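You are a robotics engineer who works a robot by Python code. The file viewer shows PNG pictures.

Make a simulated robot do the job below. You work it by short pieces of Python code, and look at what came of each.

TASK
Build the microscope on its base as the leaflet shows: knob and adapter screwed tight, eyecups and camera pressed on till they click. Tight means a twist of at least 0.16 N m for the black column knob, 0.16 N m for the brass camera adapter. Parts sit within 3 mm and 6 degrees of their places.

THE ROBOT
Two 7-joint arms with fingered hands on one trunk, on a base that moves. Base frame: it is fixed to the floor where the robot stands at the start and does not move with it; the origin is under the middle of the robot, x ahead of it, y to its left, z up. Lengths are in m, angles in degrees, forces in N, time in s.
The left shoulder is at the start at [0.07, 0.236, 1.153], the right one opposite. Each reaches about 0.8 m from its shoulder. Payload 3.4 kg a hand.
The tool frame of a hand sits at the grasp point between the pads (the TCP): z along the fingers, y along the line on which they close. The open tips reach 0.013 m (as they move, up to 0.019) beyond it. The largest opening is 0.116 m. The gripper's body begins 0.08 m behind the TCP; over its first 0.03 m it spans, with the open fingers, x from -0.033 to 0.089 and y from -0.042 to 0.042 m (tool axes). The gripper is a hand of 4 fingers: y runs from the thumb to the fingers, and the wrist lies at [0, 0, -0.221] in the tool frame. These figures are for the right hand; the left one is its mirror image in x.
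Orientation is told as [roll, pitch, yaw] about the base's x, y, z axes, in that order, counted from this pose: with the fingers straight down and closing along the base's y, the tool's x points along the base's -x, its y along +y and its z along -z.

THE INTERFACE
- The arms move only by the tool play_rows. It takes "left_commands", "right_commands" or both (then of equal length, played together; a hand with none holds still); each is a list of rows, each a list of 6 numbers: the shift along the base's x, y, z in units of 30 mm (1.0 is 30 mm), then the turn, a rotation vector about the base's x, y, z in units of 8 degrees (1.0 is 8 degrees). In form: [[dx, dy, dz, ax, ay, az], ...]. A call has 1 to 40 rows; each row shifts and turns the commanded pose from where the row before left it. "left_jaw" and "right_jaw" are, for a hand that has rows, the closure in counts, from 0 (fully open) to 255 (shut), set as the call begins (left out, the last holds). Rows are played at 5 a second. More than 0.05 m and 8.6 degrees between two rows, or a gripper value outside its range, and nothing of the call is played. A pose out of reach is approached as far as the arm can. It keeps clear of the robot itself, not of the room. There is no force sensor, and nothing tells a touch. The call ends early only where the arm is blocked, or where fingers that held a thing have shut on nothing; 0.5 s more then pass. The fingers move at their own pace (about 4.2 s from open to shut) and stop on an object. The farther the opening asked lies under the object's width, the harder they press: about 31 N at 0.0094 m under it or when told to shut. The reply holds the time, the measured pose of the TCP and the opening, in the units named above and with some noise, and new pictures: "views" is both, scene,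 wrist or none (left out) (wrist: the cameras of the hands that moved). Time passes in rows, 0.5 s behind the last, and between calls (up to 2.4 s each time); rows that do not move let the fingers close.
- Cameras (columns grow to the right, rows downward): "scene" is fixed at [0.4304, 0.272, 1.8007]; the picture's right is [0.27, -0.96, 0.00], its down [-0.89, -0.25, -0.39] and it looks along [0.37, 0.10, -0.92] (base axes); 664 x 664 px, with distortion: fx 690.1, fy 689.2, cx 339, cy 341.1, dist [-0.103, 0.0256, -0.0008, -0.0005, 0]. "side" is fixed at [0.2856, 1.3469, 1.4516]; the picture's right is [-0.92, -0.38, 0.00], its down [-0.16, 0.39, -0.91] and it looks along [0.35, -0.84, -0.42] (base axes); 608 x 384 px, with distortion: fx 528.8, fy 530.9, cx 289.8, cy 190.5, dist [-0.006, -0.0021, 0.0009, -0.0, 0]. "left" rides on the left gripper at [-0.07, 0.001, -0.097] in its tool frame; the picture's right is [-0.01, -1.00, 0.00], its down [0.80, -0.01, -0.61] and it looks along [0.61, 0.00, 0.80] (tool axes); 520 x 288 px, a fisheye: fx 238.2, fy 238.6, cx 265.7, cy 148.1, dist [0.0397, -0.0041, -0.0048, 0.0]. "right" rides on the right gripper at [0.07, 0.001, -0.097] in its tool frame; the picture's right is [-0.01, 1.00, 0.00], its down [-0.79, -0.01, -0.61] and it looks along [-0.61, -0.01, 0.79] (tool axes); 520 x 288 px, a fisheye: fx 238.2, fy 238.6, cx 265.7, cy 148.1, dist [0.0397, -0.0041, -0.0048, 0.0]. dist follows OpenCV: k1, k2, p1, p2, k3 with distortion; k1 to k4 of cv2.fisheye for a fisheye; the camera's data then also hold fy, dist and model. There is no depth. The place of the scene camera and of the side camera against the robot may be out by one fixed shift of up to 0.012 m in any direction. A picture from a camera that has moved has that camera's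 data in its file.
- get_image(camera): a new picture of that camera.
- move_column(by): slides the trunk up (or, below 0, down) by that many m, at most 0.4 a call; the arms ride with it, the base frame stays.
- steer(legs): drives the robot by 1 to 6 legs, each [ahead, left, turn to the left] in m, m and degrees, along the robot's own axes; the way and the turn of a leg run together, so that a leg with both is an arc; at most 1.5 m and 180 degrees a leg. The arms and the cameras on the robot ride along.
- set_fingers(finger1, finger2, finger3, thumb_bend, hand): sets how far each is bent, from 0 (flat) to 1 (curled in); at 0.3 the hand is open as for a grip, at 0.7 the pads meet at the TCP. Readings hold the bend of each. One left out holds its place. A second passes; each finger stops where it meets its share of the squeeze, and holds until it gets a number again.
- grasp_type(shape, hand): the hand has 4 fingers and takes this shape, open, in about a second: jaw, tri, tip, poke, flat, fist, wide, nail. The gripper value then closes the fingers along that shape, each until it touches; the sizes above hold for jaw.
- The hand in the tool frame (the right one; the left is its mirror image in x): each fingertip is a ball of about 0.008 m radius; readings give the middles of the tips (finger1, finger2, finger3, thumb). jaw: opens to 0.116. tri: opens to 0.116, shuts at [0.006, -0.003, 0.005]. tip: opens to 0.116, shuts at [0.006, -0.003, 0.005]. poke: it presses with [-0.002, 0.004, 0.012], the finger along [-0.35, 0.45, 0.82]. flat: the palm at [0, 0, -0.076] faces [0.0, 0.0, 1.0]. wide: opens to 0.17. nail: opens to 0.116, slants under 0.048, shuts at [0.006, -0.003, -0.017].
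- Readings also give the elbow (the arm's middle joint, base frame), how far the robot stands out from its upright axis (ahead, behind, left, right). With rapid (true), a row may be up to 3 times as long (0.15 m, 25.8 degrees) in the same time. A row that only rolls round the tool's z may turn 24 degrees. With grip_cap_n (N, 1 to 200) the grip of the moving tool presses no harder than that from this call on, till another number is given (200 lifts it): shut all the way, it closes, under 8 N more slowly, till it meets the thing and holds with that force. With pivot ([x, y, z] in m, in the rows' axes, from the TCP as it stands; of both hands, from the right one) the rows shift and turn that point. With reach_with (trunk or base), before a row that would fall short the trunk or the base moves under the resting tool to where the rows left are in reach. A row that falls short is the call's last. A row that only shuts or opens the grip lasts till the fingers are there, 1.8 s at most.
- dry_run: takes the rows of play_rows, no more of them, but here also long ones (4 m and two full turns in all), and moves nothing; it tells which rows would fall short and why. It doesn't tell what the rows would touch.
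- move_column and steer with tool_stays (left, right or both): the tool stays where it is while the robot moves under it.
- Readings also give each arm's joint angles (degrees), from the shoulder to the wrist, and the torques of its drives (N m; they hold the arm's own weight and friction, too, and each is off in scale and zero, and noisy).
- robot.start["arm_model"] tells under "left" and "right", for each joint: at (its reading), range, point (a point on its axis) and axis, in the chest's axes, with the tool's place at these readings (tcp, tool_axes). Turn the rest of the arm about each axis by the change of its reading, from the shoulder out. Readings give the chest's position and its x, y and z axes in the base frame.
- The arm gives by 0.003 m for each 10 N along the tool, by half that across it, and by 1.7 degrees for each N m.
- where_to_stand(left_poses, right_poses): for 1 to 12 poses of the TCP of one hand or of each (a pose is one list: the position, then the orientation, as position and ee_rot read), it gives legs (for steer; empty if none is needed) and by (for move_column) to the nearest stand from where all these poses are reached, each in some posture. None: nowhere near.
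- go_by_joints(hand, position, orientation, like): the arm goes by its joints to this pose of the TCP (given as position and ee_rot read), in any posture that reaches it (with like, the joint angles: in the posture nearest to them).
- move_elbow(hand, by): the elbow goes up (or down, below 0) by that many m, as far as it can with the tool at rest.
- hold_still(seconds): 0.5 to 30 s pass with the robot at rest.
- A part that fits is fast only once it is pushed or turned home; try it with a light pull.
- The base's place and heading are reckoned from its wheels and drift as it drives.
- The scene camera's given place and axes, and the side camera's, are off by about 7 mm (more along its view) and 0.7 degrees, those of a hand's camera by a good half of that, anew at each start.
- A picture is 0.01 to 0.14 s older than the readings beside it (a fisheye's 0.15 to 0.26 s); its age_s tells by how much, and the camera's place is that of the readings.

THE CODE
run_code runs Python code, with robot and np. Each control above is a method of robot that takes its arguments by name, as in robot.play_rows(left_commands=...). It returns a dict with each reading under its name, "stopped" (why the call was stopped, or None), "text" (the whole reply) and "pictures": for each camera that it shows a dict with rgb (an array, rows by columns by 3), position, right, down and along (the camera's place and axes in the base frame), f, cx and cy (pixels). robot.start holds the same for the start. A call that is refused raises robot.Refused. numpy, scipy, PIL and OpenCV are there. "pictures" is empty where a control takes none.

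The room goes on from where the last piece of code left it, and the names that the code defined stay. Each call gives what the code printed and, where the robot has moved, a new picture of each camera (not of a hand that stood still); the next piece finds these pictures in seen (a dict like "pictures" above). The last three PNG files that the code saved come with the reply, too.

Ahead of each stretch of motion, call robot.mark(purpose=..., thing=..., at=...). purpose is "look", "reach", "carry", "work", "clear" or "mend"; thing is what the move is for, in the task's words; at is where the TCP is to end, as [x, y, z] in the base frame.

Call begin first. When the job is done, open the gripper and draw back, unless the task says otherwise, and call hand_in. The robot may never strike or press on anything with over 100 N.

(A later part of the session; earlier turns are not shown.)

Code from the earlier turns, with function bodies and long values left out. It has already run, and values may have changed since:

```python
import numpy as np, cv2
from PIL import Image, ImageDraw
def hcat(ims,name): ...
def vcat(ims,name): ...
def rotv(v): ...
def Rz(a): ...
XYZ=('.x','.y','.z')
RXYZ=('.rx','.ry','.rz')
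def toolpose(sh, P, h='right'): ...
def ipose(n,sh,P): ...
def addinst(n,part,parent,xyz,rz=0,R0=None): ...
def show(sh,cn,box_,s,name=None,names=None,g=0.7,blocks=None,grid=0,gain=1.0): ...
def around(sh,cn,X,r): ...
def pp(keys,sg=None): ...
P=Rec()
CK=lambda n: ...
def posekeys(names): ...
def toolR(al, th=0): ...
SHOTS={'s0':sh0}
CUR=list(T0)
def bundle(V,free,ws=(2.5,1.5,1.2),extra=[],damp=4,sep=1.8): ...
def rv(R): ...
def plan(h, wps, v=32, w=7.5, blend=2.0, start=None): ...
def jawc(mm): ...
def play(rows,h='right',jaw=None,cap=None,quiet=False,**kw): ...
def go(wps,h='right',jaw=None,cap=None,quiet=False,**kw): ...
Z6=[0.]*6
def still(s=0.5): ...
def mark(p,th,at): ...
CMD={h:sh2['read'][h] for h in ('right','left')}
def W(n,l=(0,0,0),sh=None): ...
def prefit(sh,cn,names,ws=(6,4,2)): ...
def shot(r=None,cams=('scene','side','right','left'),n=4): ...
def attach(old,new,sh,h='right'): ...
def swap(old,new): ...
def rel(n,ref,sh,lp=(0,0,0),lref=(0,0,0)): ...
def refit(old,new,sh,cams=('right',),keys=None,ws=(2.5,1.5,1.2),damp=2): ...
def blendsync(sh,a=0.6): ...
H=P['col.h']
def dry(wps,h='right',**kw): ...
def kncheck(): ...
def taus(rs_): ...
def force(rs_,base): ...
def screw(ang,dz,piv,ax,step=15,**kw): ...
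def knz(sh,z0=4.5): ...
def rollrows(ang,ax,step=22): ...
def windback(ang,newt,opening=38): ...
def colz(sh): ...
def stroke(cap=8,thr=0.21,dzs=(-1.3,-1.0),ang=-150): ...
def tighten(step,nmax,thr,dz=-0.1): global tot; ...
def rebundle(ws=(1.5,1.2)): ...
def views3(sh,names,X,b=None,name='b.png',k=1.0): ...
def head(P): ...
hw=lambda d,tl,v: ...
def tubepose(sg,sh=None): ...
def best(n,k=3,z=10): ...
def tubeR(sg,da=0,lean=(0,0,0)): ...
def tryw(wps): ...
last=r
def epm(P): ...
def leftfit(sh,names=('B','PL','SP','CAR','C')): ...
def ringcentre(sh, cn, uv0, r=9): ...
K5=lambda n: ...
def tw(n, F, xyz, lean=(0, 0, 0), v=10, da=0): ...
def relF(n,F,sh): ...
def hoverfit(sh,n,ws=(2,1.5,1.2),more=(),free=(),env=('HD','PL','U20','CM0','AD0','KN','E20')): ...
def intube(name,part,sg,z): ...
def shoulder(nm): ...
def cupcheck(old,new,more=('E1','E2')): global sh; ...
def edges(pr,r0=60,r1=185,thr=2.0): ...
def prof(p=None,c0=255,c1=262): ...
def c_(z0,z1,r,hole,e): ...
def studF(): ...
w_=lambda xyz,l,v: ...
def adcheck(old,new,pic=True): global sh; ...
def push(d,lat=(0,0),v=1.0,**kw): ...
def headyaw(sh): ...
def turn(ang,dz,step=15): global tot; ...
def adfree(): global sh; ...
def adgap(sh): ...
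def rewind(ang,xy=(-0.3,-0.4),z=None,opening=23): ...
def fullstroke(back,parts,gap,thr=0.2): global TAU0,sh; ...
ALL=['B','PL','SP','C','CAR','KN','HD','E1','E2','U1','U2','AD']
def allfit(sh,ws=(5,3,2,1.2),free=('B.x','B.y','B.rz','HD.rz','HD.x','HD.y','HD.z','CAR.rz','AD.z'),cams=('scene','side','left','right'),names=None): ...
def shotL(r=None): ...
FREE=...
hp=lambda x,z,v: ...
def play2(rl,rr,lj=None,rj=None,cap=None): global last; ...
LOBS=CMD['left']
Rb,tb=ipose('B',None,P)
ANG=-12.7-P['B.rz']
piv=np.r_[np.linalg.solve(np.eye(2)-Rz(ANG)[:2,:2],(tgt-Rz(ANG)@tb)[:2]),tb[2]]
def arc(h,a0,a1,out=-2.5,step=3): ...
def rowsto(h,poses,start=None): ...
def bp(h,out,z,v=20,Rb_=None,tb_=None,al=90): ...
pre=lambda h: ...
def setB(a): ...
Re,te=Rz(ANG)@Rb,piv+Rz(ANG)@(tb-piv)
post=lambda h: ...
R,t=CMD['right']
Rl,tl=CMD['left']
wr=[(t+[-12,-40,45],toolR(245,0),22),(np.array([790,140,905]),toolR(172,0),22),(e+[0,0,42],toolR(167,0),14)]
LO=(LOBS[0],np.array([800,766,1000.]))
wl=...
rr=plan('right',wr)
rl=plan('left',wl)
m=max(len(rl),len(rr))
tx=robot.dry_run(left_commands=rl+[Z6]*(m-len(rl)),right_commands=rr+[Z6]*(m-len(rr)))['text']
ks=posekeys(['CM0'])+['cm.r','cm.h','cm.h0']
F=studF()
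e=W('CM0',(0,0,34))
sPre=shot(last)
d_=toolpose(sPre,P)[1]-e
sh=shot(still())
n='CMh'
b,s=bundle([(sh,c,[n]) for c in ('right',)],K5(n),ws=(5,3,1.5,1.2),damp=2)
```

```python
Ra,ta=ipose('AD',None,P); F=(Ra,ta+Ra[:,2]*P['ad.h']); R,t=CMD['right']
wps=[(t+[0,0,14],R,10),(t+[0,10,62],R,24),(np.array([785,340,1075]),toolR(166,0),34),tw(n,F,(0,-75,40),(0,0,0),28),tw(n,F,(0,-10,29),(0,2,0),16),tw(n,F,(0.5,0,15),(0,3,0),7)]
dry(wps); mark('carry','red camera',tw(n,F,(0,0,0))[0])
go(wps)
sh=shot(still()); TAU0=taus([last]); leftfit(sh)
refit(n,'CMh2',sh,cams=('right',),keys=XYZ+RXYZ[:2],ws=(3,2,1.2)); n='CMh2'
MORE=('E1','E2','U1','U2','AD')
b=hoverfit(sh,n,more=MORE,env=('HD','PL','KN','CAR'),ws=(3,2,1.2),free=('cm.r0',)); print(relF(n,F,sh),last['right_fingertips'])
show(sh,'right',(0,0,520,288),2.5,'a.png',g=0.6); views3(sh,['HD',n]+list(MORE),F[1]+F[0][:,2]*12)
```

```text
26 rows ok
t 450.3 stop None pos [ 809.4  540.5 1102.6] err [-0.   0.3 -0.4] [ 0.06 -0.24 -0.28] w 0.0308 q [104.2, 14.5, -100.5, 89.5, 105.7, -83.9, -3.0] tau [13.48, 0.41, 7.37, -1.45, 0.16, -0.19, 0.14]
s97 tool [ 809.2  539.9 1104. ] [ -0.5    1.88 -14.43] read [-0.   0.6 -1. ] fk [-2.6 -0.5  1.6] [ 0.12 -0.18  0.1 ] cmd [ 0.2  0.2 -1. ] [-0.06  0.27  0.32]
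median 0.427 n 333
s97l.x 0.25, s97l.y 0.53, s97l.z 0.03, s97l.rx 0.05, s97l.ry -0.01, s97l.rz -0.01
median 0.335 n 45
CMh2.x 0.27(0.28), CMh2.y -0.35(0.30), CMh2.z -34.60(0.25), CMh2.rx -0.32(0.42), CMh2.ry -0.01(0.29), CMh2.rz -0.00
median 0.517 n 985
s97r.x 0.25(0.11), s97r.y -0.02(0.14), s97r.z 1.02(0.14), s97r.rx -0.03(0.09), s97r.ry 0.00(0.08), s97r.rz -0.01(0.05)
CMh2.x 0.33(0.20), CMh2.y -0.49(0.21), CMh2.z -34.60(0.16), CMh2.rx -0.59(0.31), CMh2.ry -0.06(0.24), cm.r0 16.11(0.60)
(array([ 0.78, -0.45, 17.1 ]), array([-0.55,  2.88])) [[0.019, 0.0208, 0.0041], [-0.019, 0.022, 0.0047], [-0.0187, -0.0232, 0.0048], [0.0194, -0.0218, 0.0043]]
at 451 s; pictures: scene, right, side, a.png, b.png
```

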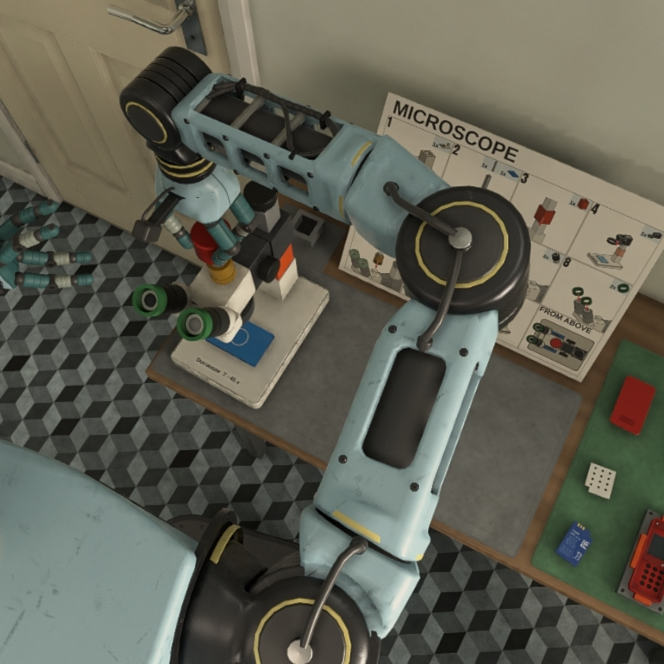

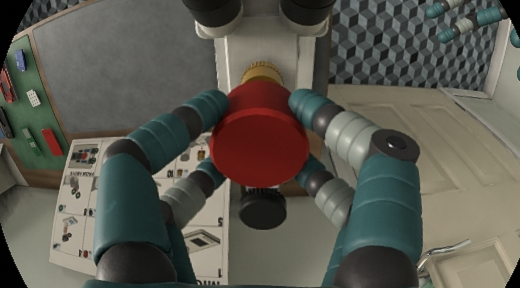

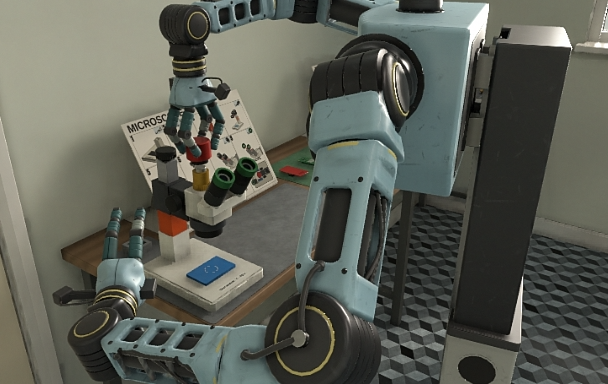

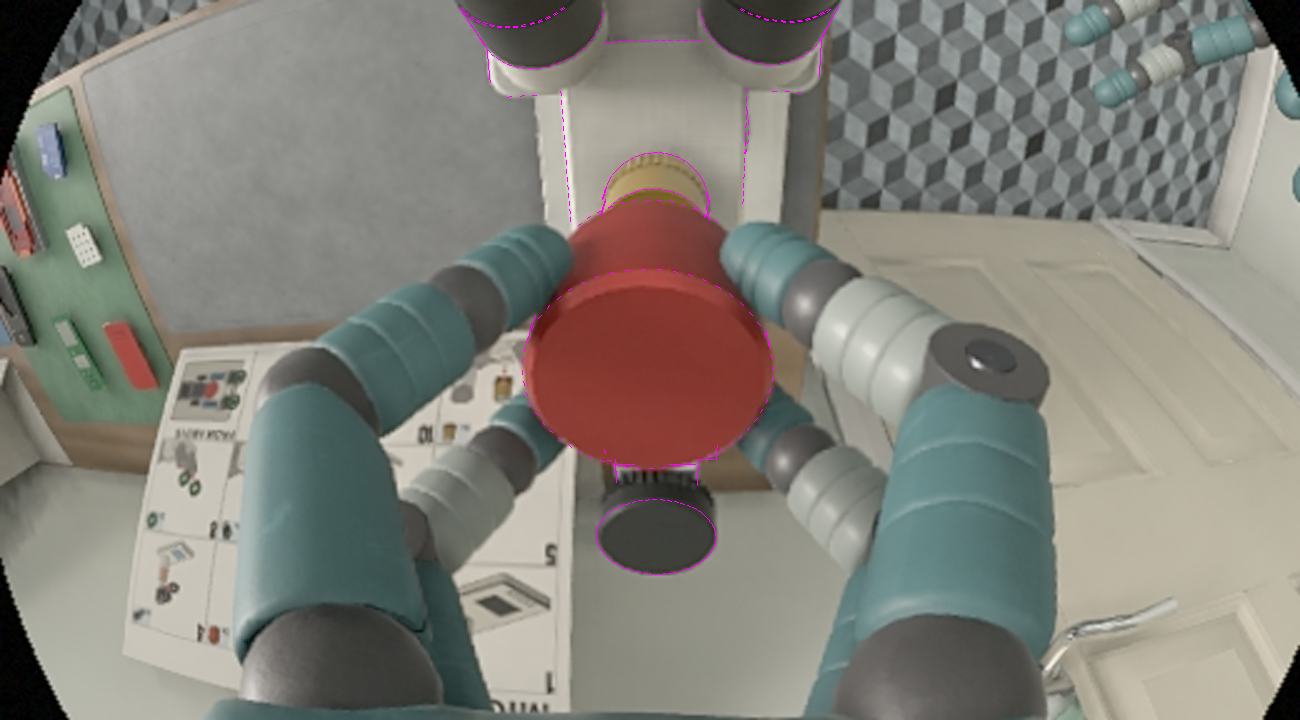

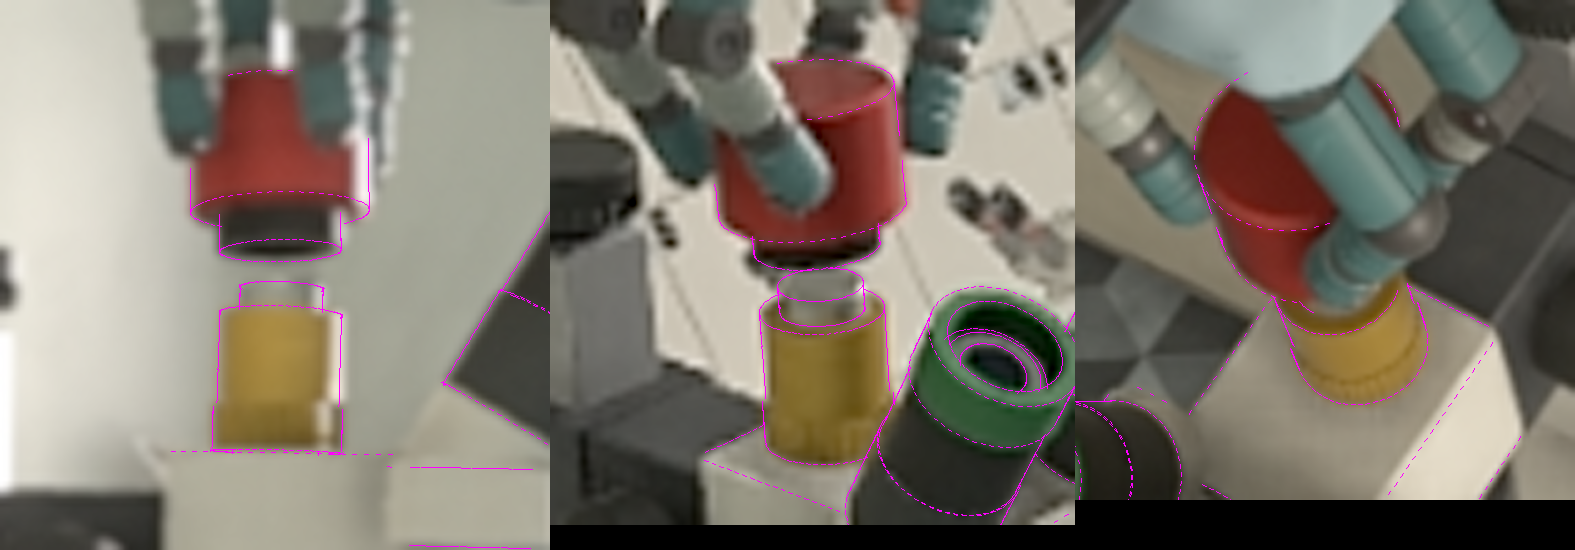

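```python
blendsync(sh,0.7)
w_=lambda xyz,l,v: tw(n,F,xyz,(0,l,0),v)
go([w_((0.4,0,10),3,3),w_((0.4,0,6.6),3,1.5),w_((-0.1,0,5),1.5,1.2),w_((0,0,2.5),0,1.2)],blend=1.0)
def cmcheck(old,new):
    global sh
    sh=shot(still()); leftfit(sh); f_=force([last],TAU0); print('F',(F[0].T@f_[:3]).round(1),last['right_fingertips'],last['right_width'])
    refit(old,new,sh,cams=('right',),keys=XYZ+RXYZ[:2],ws=(3,2,1.2))
    b=hoverfit(sh,new,more=MORE,env=('HD','PL','KN','CAR'),ws=(3,2,1.2),free=('CAR.ry','HD.z')); print('REL',rel(new,'AD',sh,lref=(0,0,P['ad.h'])),'true-cmd',(F[0].T@(toolpose(sh,P)[1]-CMD['right'][1])).round(2))
    hcat([show(sh,'left',around(sh,'left',F[1],36),9,g=0.6,names=[]).rotate(90),show(sh,'side',around(sh,'side',F[1],26),12,g=0.6,names=[])],'a.png'); views3(sh,['HD',new]+list(MORE),F[1]+F[0][:,2]*2)
    return new
n=cmcheck(n,'CMh3')
```

```text
t 453.2 stop None pos [ 806.9  540.3 1089.1] err [-0.4 -0.2 -1.4] [-0.13  0.45  0.21] w 0.0309 q [103.7, 15.0, -101.7, 92.7, 102.3, -81.5, -0.8] tau [12.26, 0.42, 7.23, -1.94, 0.02, -0.15, 0.12]
s98 tool [ 806.8  540.  1089.8] [ -0.21  -0.53 -13.89] read [-0.   0.3 -0.8] fk [-2.8 -0.4  1.5] [ 0.17 -0.17  0.11] cmd [0.5 0.5 0.7] [ 0.12 -0.52 -0.22]
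median 0.438 n 336
s98l.x 0.31, s98l.y 0.49, s98l.z 0.03, s98l.rx 0.04, s98l.ry -0.01, s98l.rz -0.01
F [0.5 1.  0.8] [[0.019, 0.0208, 0.0041], [-0.019, 0.022, 0.0047], [-0.0187, -0.0232, 0.0048], [0.0194, -0.0218, 0.0043]] 0.0309
median 0.383 n 56
CMh3.x 0.29(0.20), CMh3.y -0.16(0.27), CMh3.z -34.42(0.20), CMh3.rx -0.09(0.40), CMh3.ry -0.06(0.23), CMh3.rz -0.00
median 0.532 n 933
s98r.x 0.22(0.15), s98r.y -0.18(0.13), s98r.z 0.85(0.14), s98r.rx -0.06(0.10), s98r.ry -0.10(0.08), s98r.rz 0.01(0.05)
CMh3.x 0.36(0.17), CMh3.y -0.32(0.21), CMh3.z -34.49(0.16), CMh3.rx -0.32(0.32), CMh3.ry -0.10(0.21), CAR.ry -0.66(0.07), HD.z -19.64(0.21)
REL (array([-0.16, -0.7 ,  2.75]), array([ 0.05,  0.46, 13.43])) true-cmd [-0.07 -0.7   0.18]
at 454 s; pictures: scene, right, side, a.png, b.png
```

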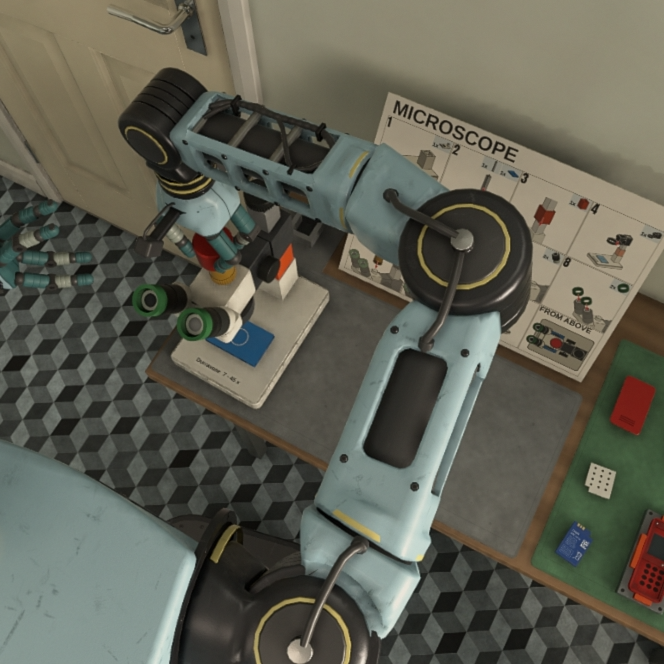

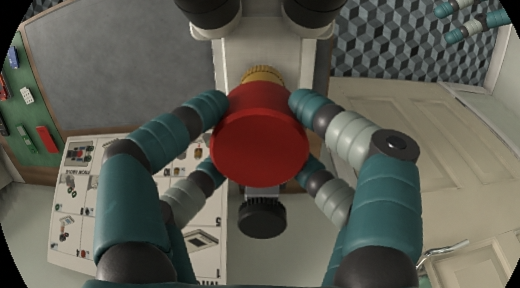

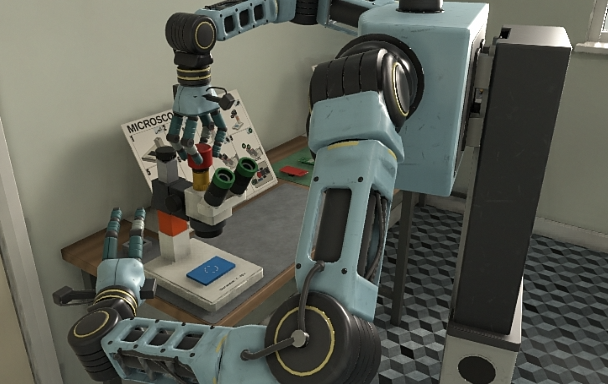

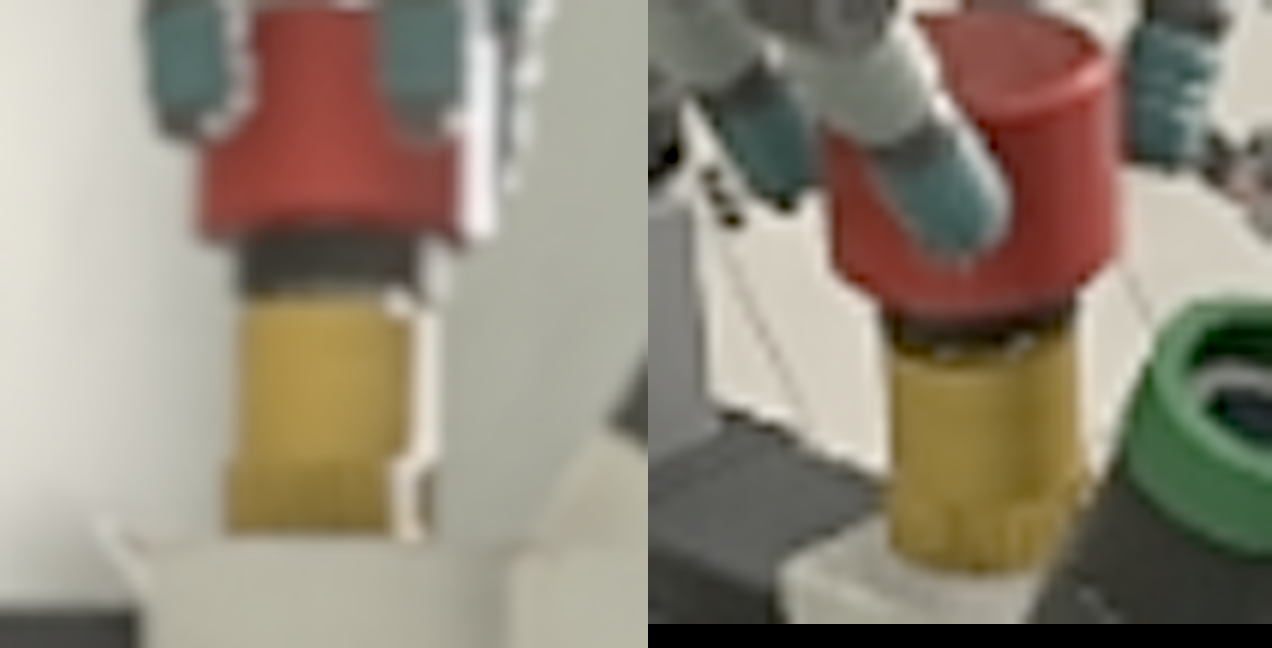

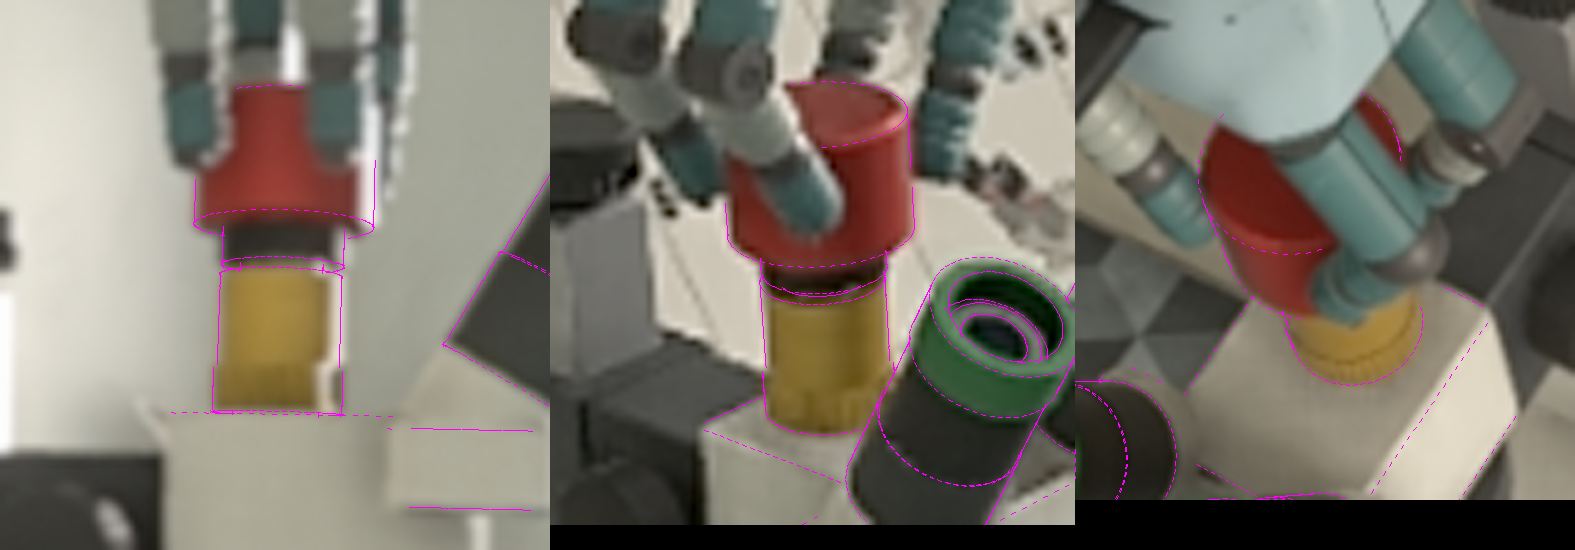

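```python
TAU0=taus([SHOTS['s97']['r'],SHOTS['s98']['r']]); mark('work','red camera',tw(n,F,(0,0,0))[0])
f_=push(7,(-0.3,0.4),v=1.3,cap=26,jaw=255)
n=cmcheck(n,'CMh4')
```

```text
push 7 F [-0.1 -2.7  9.6] pos [-1.8  1.9 31.6] cmd [-0.6  0.5 30.1] w 0.0305 None
s99 tool [ 806.8  541.7 1085.2] [ -0.19  -1.02 -13.95] read [-0.3  1.1 -0.3] fk [-3.1 -1.8  1.5] [ 0.14 -0.09  0.03] cmd [ 0.3 -0.8 -1.8] [ 0.22 -0.04 -0.16]
median 0.364 n 328
s99l.x -0.14, s99l.y 0.27, s99l.z 0.29, s99l.rx 0.04, s99l.ry -0.02, s99l.rz -0.04
F [-0.1 -2.5 10. ] [[0.0193, 0.0205, 0.0037], [-0.0188, 0.021, 0.0041], [-0.019, -0.0225, 0.004], [0.0195, -0.0215, 0.0031]] 0.0305
median 0.406 n 58
CMh4.x 0.36(0.20), CMh4.y -0.28(0.27), CMh4.z -33.92(0.20), CMh4.rx -0.19(0.40), CMh4.ry -0.07(0.22), CMh4.rz -0.00
median 0.479 n 944
s99r.x -0.14(0.14), s99r.y -0.97(0.12), s99r.z 1.38(0.14), s99r.rx -0.08(0.10), s99r.ry -0.08(0.08), s99r.rz 0.07(0.05)
CMh4.x 0.46(0.17), CMh4.y -0.42(0.21), CMh4.z -34.08(0.15), CMh4.rx -0.32(0.32), CMh4.ry -0.10(0.20), CAR.ry -0.73(0.07), HD.z -20.06(0.21)
REL (array([-0.24,  0.06, -0.33]), array([ 0.01,  0.05, 13.44])) true-cmd [-0.38 -0.27  3.17]
at 456 s; pictures: scene, right, side, a.png, b.png
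```

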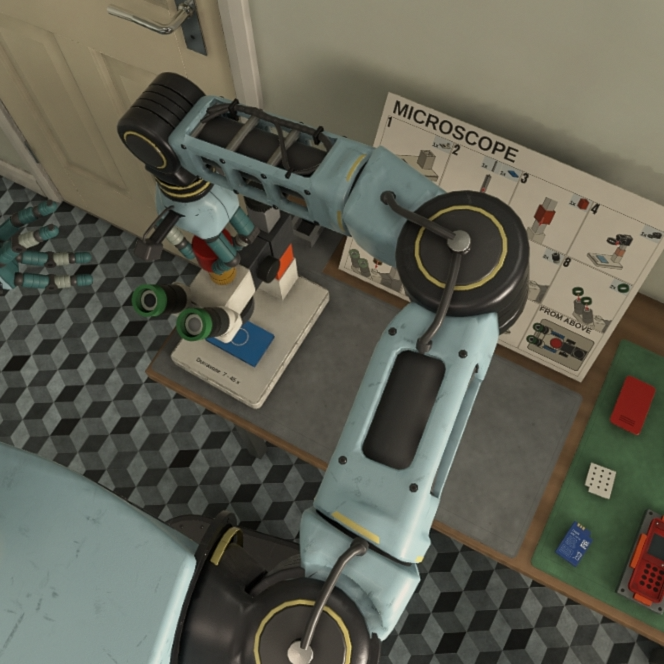

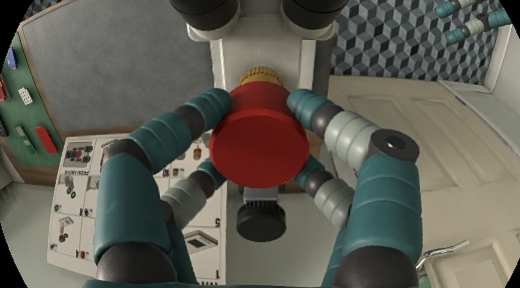

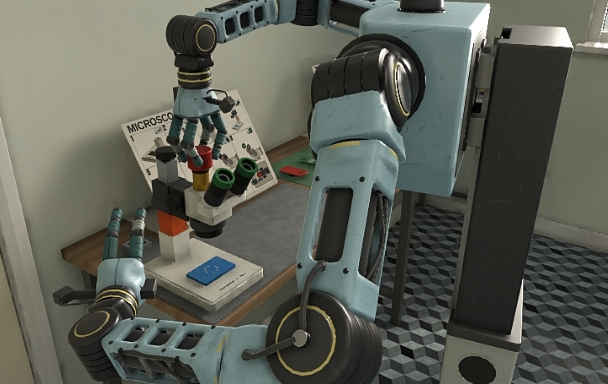

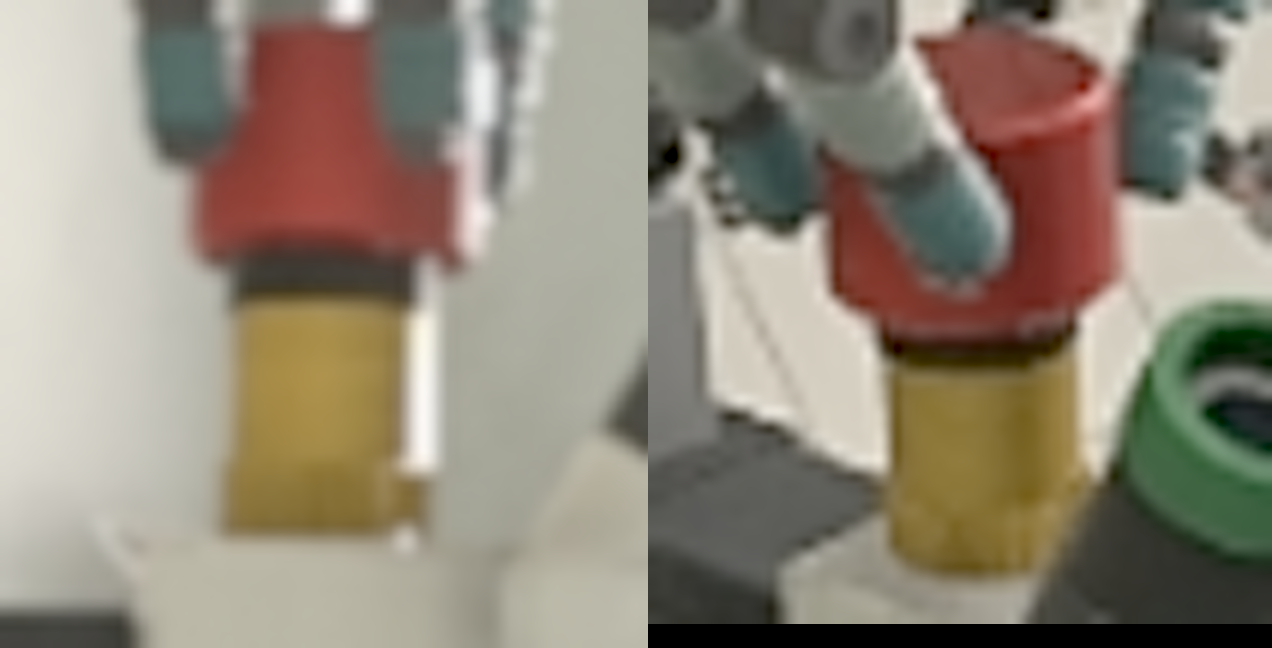

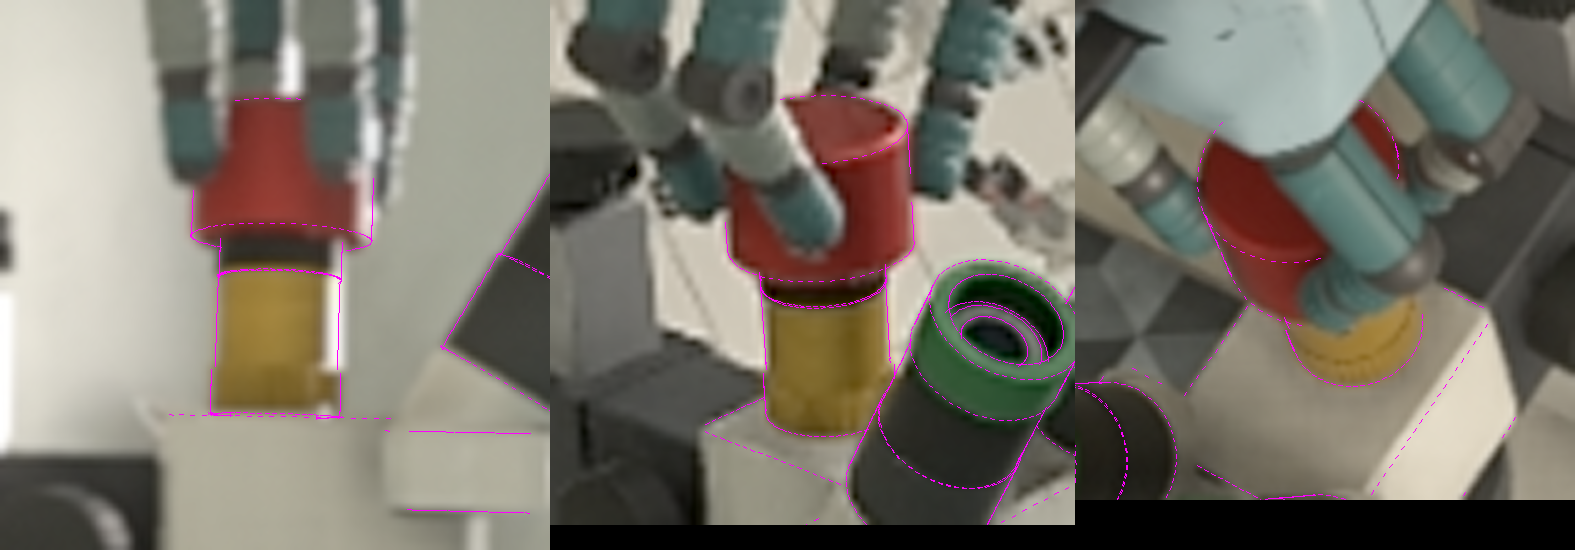

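```python
f_=push(4.5,(-0.2,-0.4),v=1.3)
f_=push(-11.0,(0.2,0),v=2.2)
n=cmcheck(n,'CMh5')
```

```text
push 4.5 F [-0.8 -0.4 19.8] pos [-0.9  0.4 30. ] cmd [-0.8  0.1 25.6] w 0.0308 None
push -11.0 F [-1.3  0.1 -7.7] pos [-0.5 -0.3 33. ] cmd [-0.6  0.1 36.6] w 0.0307 None
s100 tool [ 807.4  540.8 1087.2] [ -0.22  -0.9  -13.92] read [ 0.  -0.6 -0.7] fk [-1.6 -0.8 -0.6] [ 0.15 -0.07  0.09] cmd [-0.4 -0.2  2.8] [ 0.22 -0.16 -0.18]
median 0.378 n 332
s100l.x -0.01, s100l.y 0.72, s100l.z 0.29, s100l.rx 0.02, s100l.ry -0.07, s100l.rz -0.01
F [-1.  -0.7 -8.7] [[0.0193, 0.0205, 0.0037], [-0.0188, 0.021, 0.0041], [-0.019, -0.0225, 0.004], [0.0195, -0.0215, 0.0031]] 0.0307
median 0.497 n 58
CMh5.x 0.31(0.21), CMh5.y -0.22(0.27), CMh5.z -34.30(0.20), CMh5.rx -0.12(0.40), CMh5.ry -0.11(0.23), CMh5.rz -0.00
median 0.483 n 914
s100r.x 0.09(0.14), s100r.y -0.27(0.12), s100r.z 0.61(0.14), s100r.rx -0.05(0.10), s100r.ry -0.00(0.08), s100r.rz 0.03(0.05)
CMh5.x 0.44(0.18), CMh5.y -0.29(0.22), CMh5.z -34.42(0.16), CMh5.rx -0.21(0.33), CMh5.ry -0.18(0.21), CAR.ry -0.37(0.07), HD.z -20.08(0.21)
REL (array([-0.31,  0.13, -0.08]), array([ 0.09, -0.17, 13.43])) true-cmd [ 0.41  0.09 -2.15]
at 459 s; pictures: scene, side, a.png, b.png
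```

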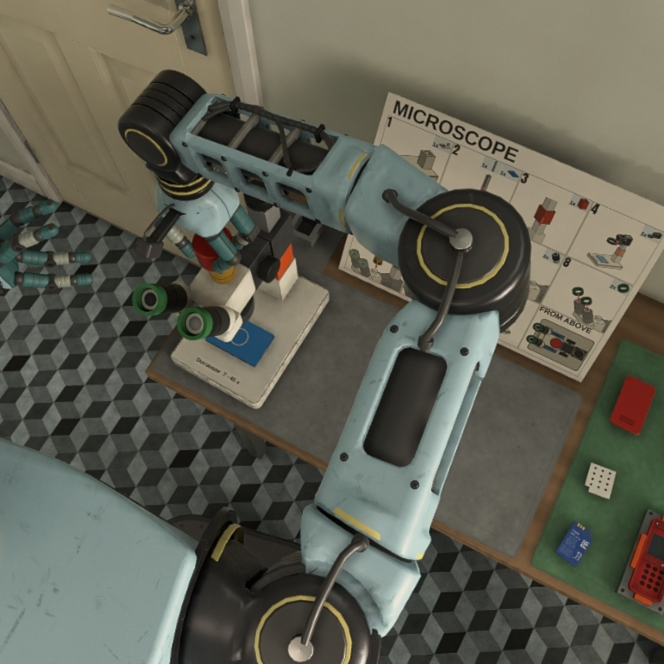

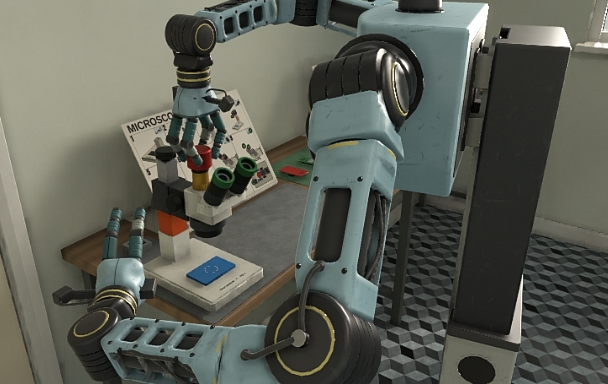

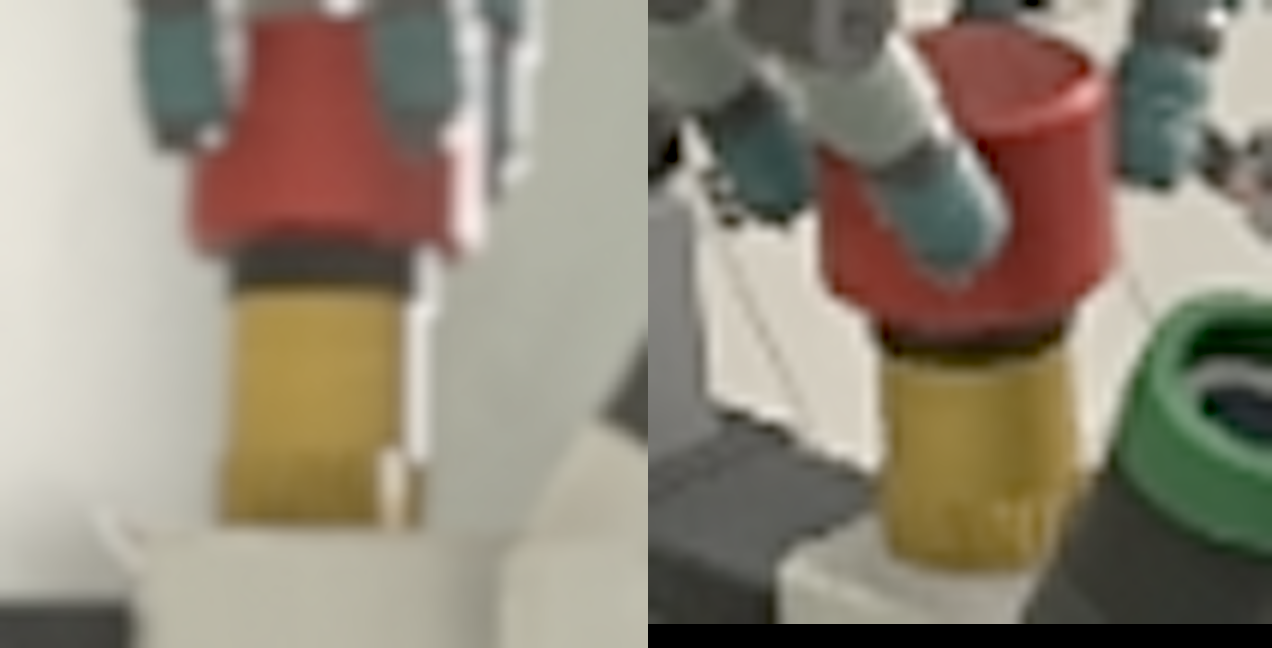

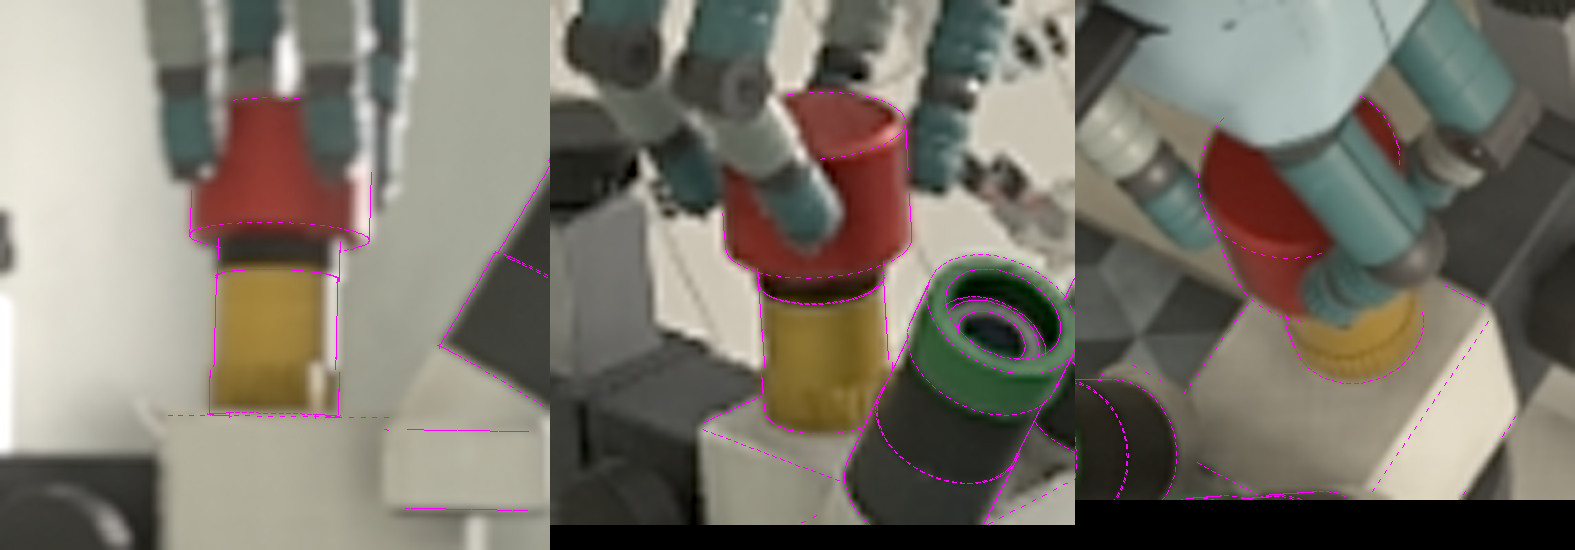

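```python
f_=push(3.0,v=1.6)
addinst('CM','cm','AD',(0,0,P['ad.h'])); swap(n,'CM')
R,t=CMD['right']; end=np.array([765,290,1090.])
wps=[(t+[0,0,12],R,10),(t+[0,0,48],R,18),(np.array([795,440,1140]),R,26),(end,toolR(167,0),28)]
dry(wps); mark('clear','red camera',end)
play([Z6],jaw=jawc(50)); assert last['right_width']>0.044
go(wps[:2],quiet=True); go(wps[2:],jaw=0)
if last['right_width']<0.11: play([Z6])
sh=shot(still(1.0)); leftfit(sh)
ALL2=ALL+['CM']
fr=FREE+('AD.x','AD.y','PL.x','PL.y','PL.z','PL.rz','SP.z','CAR.z','KN.z','CM.x','CM.y','CM.z','U1.z','U2.z','E1.z','E2.z')
b=allfit(sh,ws=(3,2,1.2),free=fr,cams=('scene','side','left','right'),names=ALL2)
for a_,b_ in (('PL','B'),('C','B'),('SP','B'),('CAR','B'),('KN','C'),('HD','B'),('AD','HD'),('CM','AD'),('U1','E1'),('U2','E2')): print(a_,b_,rel(a_,b_,sh))
print(relF('E1',tubepose(-1),sh),relF('E2',tubepose(1),sh),H)
hcat([show(sh,'scene',(110,160,380,430),3,g=0.7,names=[]),show(sh,'side',(120,120,290,330),3.85,g=0.7,names=[])],'a.png')
hcat([show(sh,'left',(100,10,350,210),4,g=0.6,names=[]).rotate(90,expand=True),show(sh,'left',(100,10,350,210),4,g=0.6).rotate(90,expand=True)],'b.png')
hcat([Image.fromarray(robot.start['pictures']['scene']['rgb']),Image.fromarray(sh['pics']['scene']['rgb'])],'c.png')
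```

```text
push 3.0 F [ 1.1 -1.6  1.4] pos [-0.8  0.1 32.7] cmd [-0.6  0.1 33.6] w 0.0308 None
15 rows ok
t 462.3 stop None pos [ 807.   541.6 1085.3] err [-0.   1.  -1.7] [-0.03  0.43  0.21] w 0.0502 q [102.9, 14.6, -101.6, 92.4, 101.4, -81.4, -0.6] tau [12.46, -0.07, 7.0, -1.75, 0.06, -0.11, 0.1]
t 467.4 stop None pos [ 763.4  289.3 1089.6] err [-1.6 -0.7 -0.4] [0.07 0.29 0.3 ] w 0.1155 q [106.5, 66.8, -104.5, 122.2, 95.9, -87.1, -23.0] tau [8.97, -2.99, 6.68, -1.24, 0.15, -0.17, 0.11]
s101 tool [ 763.7  289.2 1089.8] [ -0.02   0.21 -12.72] read [-0.3  0.3 -0.1] fk [-1.8 -0.3  0.7] [ 0.18 -0.25 -0.1 ] cmd [1.3 0.8 0.2] [-0.02 -0.21 -0.28]
median 0.378 n 331
s101l.x -0.17, s101l.y 0.27, s101l.z 0.53, s101l.rx 0.03, s101l.ry -0.03, s101l.rz -0.04
median 0.409 n 2525
B.x 905.06(0.11), B.y 514.96(0.12), B.rz -14.27(0.13), HD.rz 0.40(0.15), HD.x -109.24(0.22), HD.y 0.78(0.29), HD.z -19.87(0.17), HD.rx 0.50(0.15), HD.ry -0.30(0.14), CAR.rz -0.14(0.13), CAR.rx -0.62(0.11), CAR.ry -0.69(0.11), C.rz 0.40(0.30), C.rx 0.07(0.04), C.ry -0.39(0.04), AD.z 94.48(0.27), AD.x 11.69(0.16), AD.y 0.13(0.30), PL.x -110.03(0.19), PL.y 0.57(0.27), PL.z 19.86(0.22), PL.rz -0.33(0.35), SP.z 62.99(3.00), CAR.z 140.85(0.15), KN.z 229.50(0.14), CM.x 0.08(0.21), CM.y -0.35(0.31), CM.z 36.96(0.30), U1.z 47.37(0.34), U2.z 47.70(0.32), E1.z 104.83(0.41), E2.z 104.44(0.36)
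PL B (array([-110.03,    0.57,   19.86]), array([ 0.  ,  0.  , -0.33]))
C B (array([ 0.  ,  0.  , 22.11]), array([ 0.07, -0.39,  0.4 ]))
SP B (array([-0.43, -0.08, 85.1 ]), array([ 0.07, -0.39,  0.4 ]))
CAR B (array([ -0.28,  -0.31, 140.85]), array([-0.62, -0.69, -0.14]))
KN C (array([  0. ,  -0. , 229.5]), array([0., 0., 0.]))
HD B (array([-109.27,    0.5 ,  119.65]), array([-0.12, -0.99,  0.27]))
AD HD (array([11.69,  0.13, 94.48]), array([0., 0., 0.]))
CM AD (array([ 0.08, -0.35, 36.96]), array([0., 0., 0.]))
U1 E1 (array([-0.  ,  0.  , 47.37]), array([0., 0., 0.]))
U2 E2 (array([-0. ,  0. , 47.7]), array([0., 0., 0.]))
(array([ -0.08,  -0.  , -21.24]), array([-0.,  0.])) (array([ -0.23,  -0.  , -21.61]), array([-0.,  0.])) 227.6
at 468 s; pictures: scene, right, side, a.png, b.png, c.png
```

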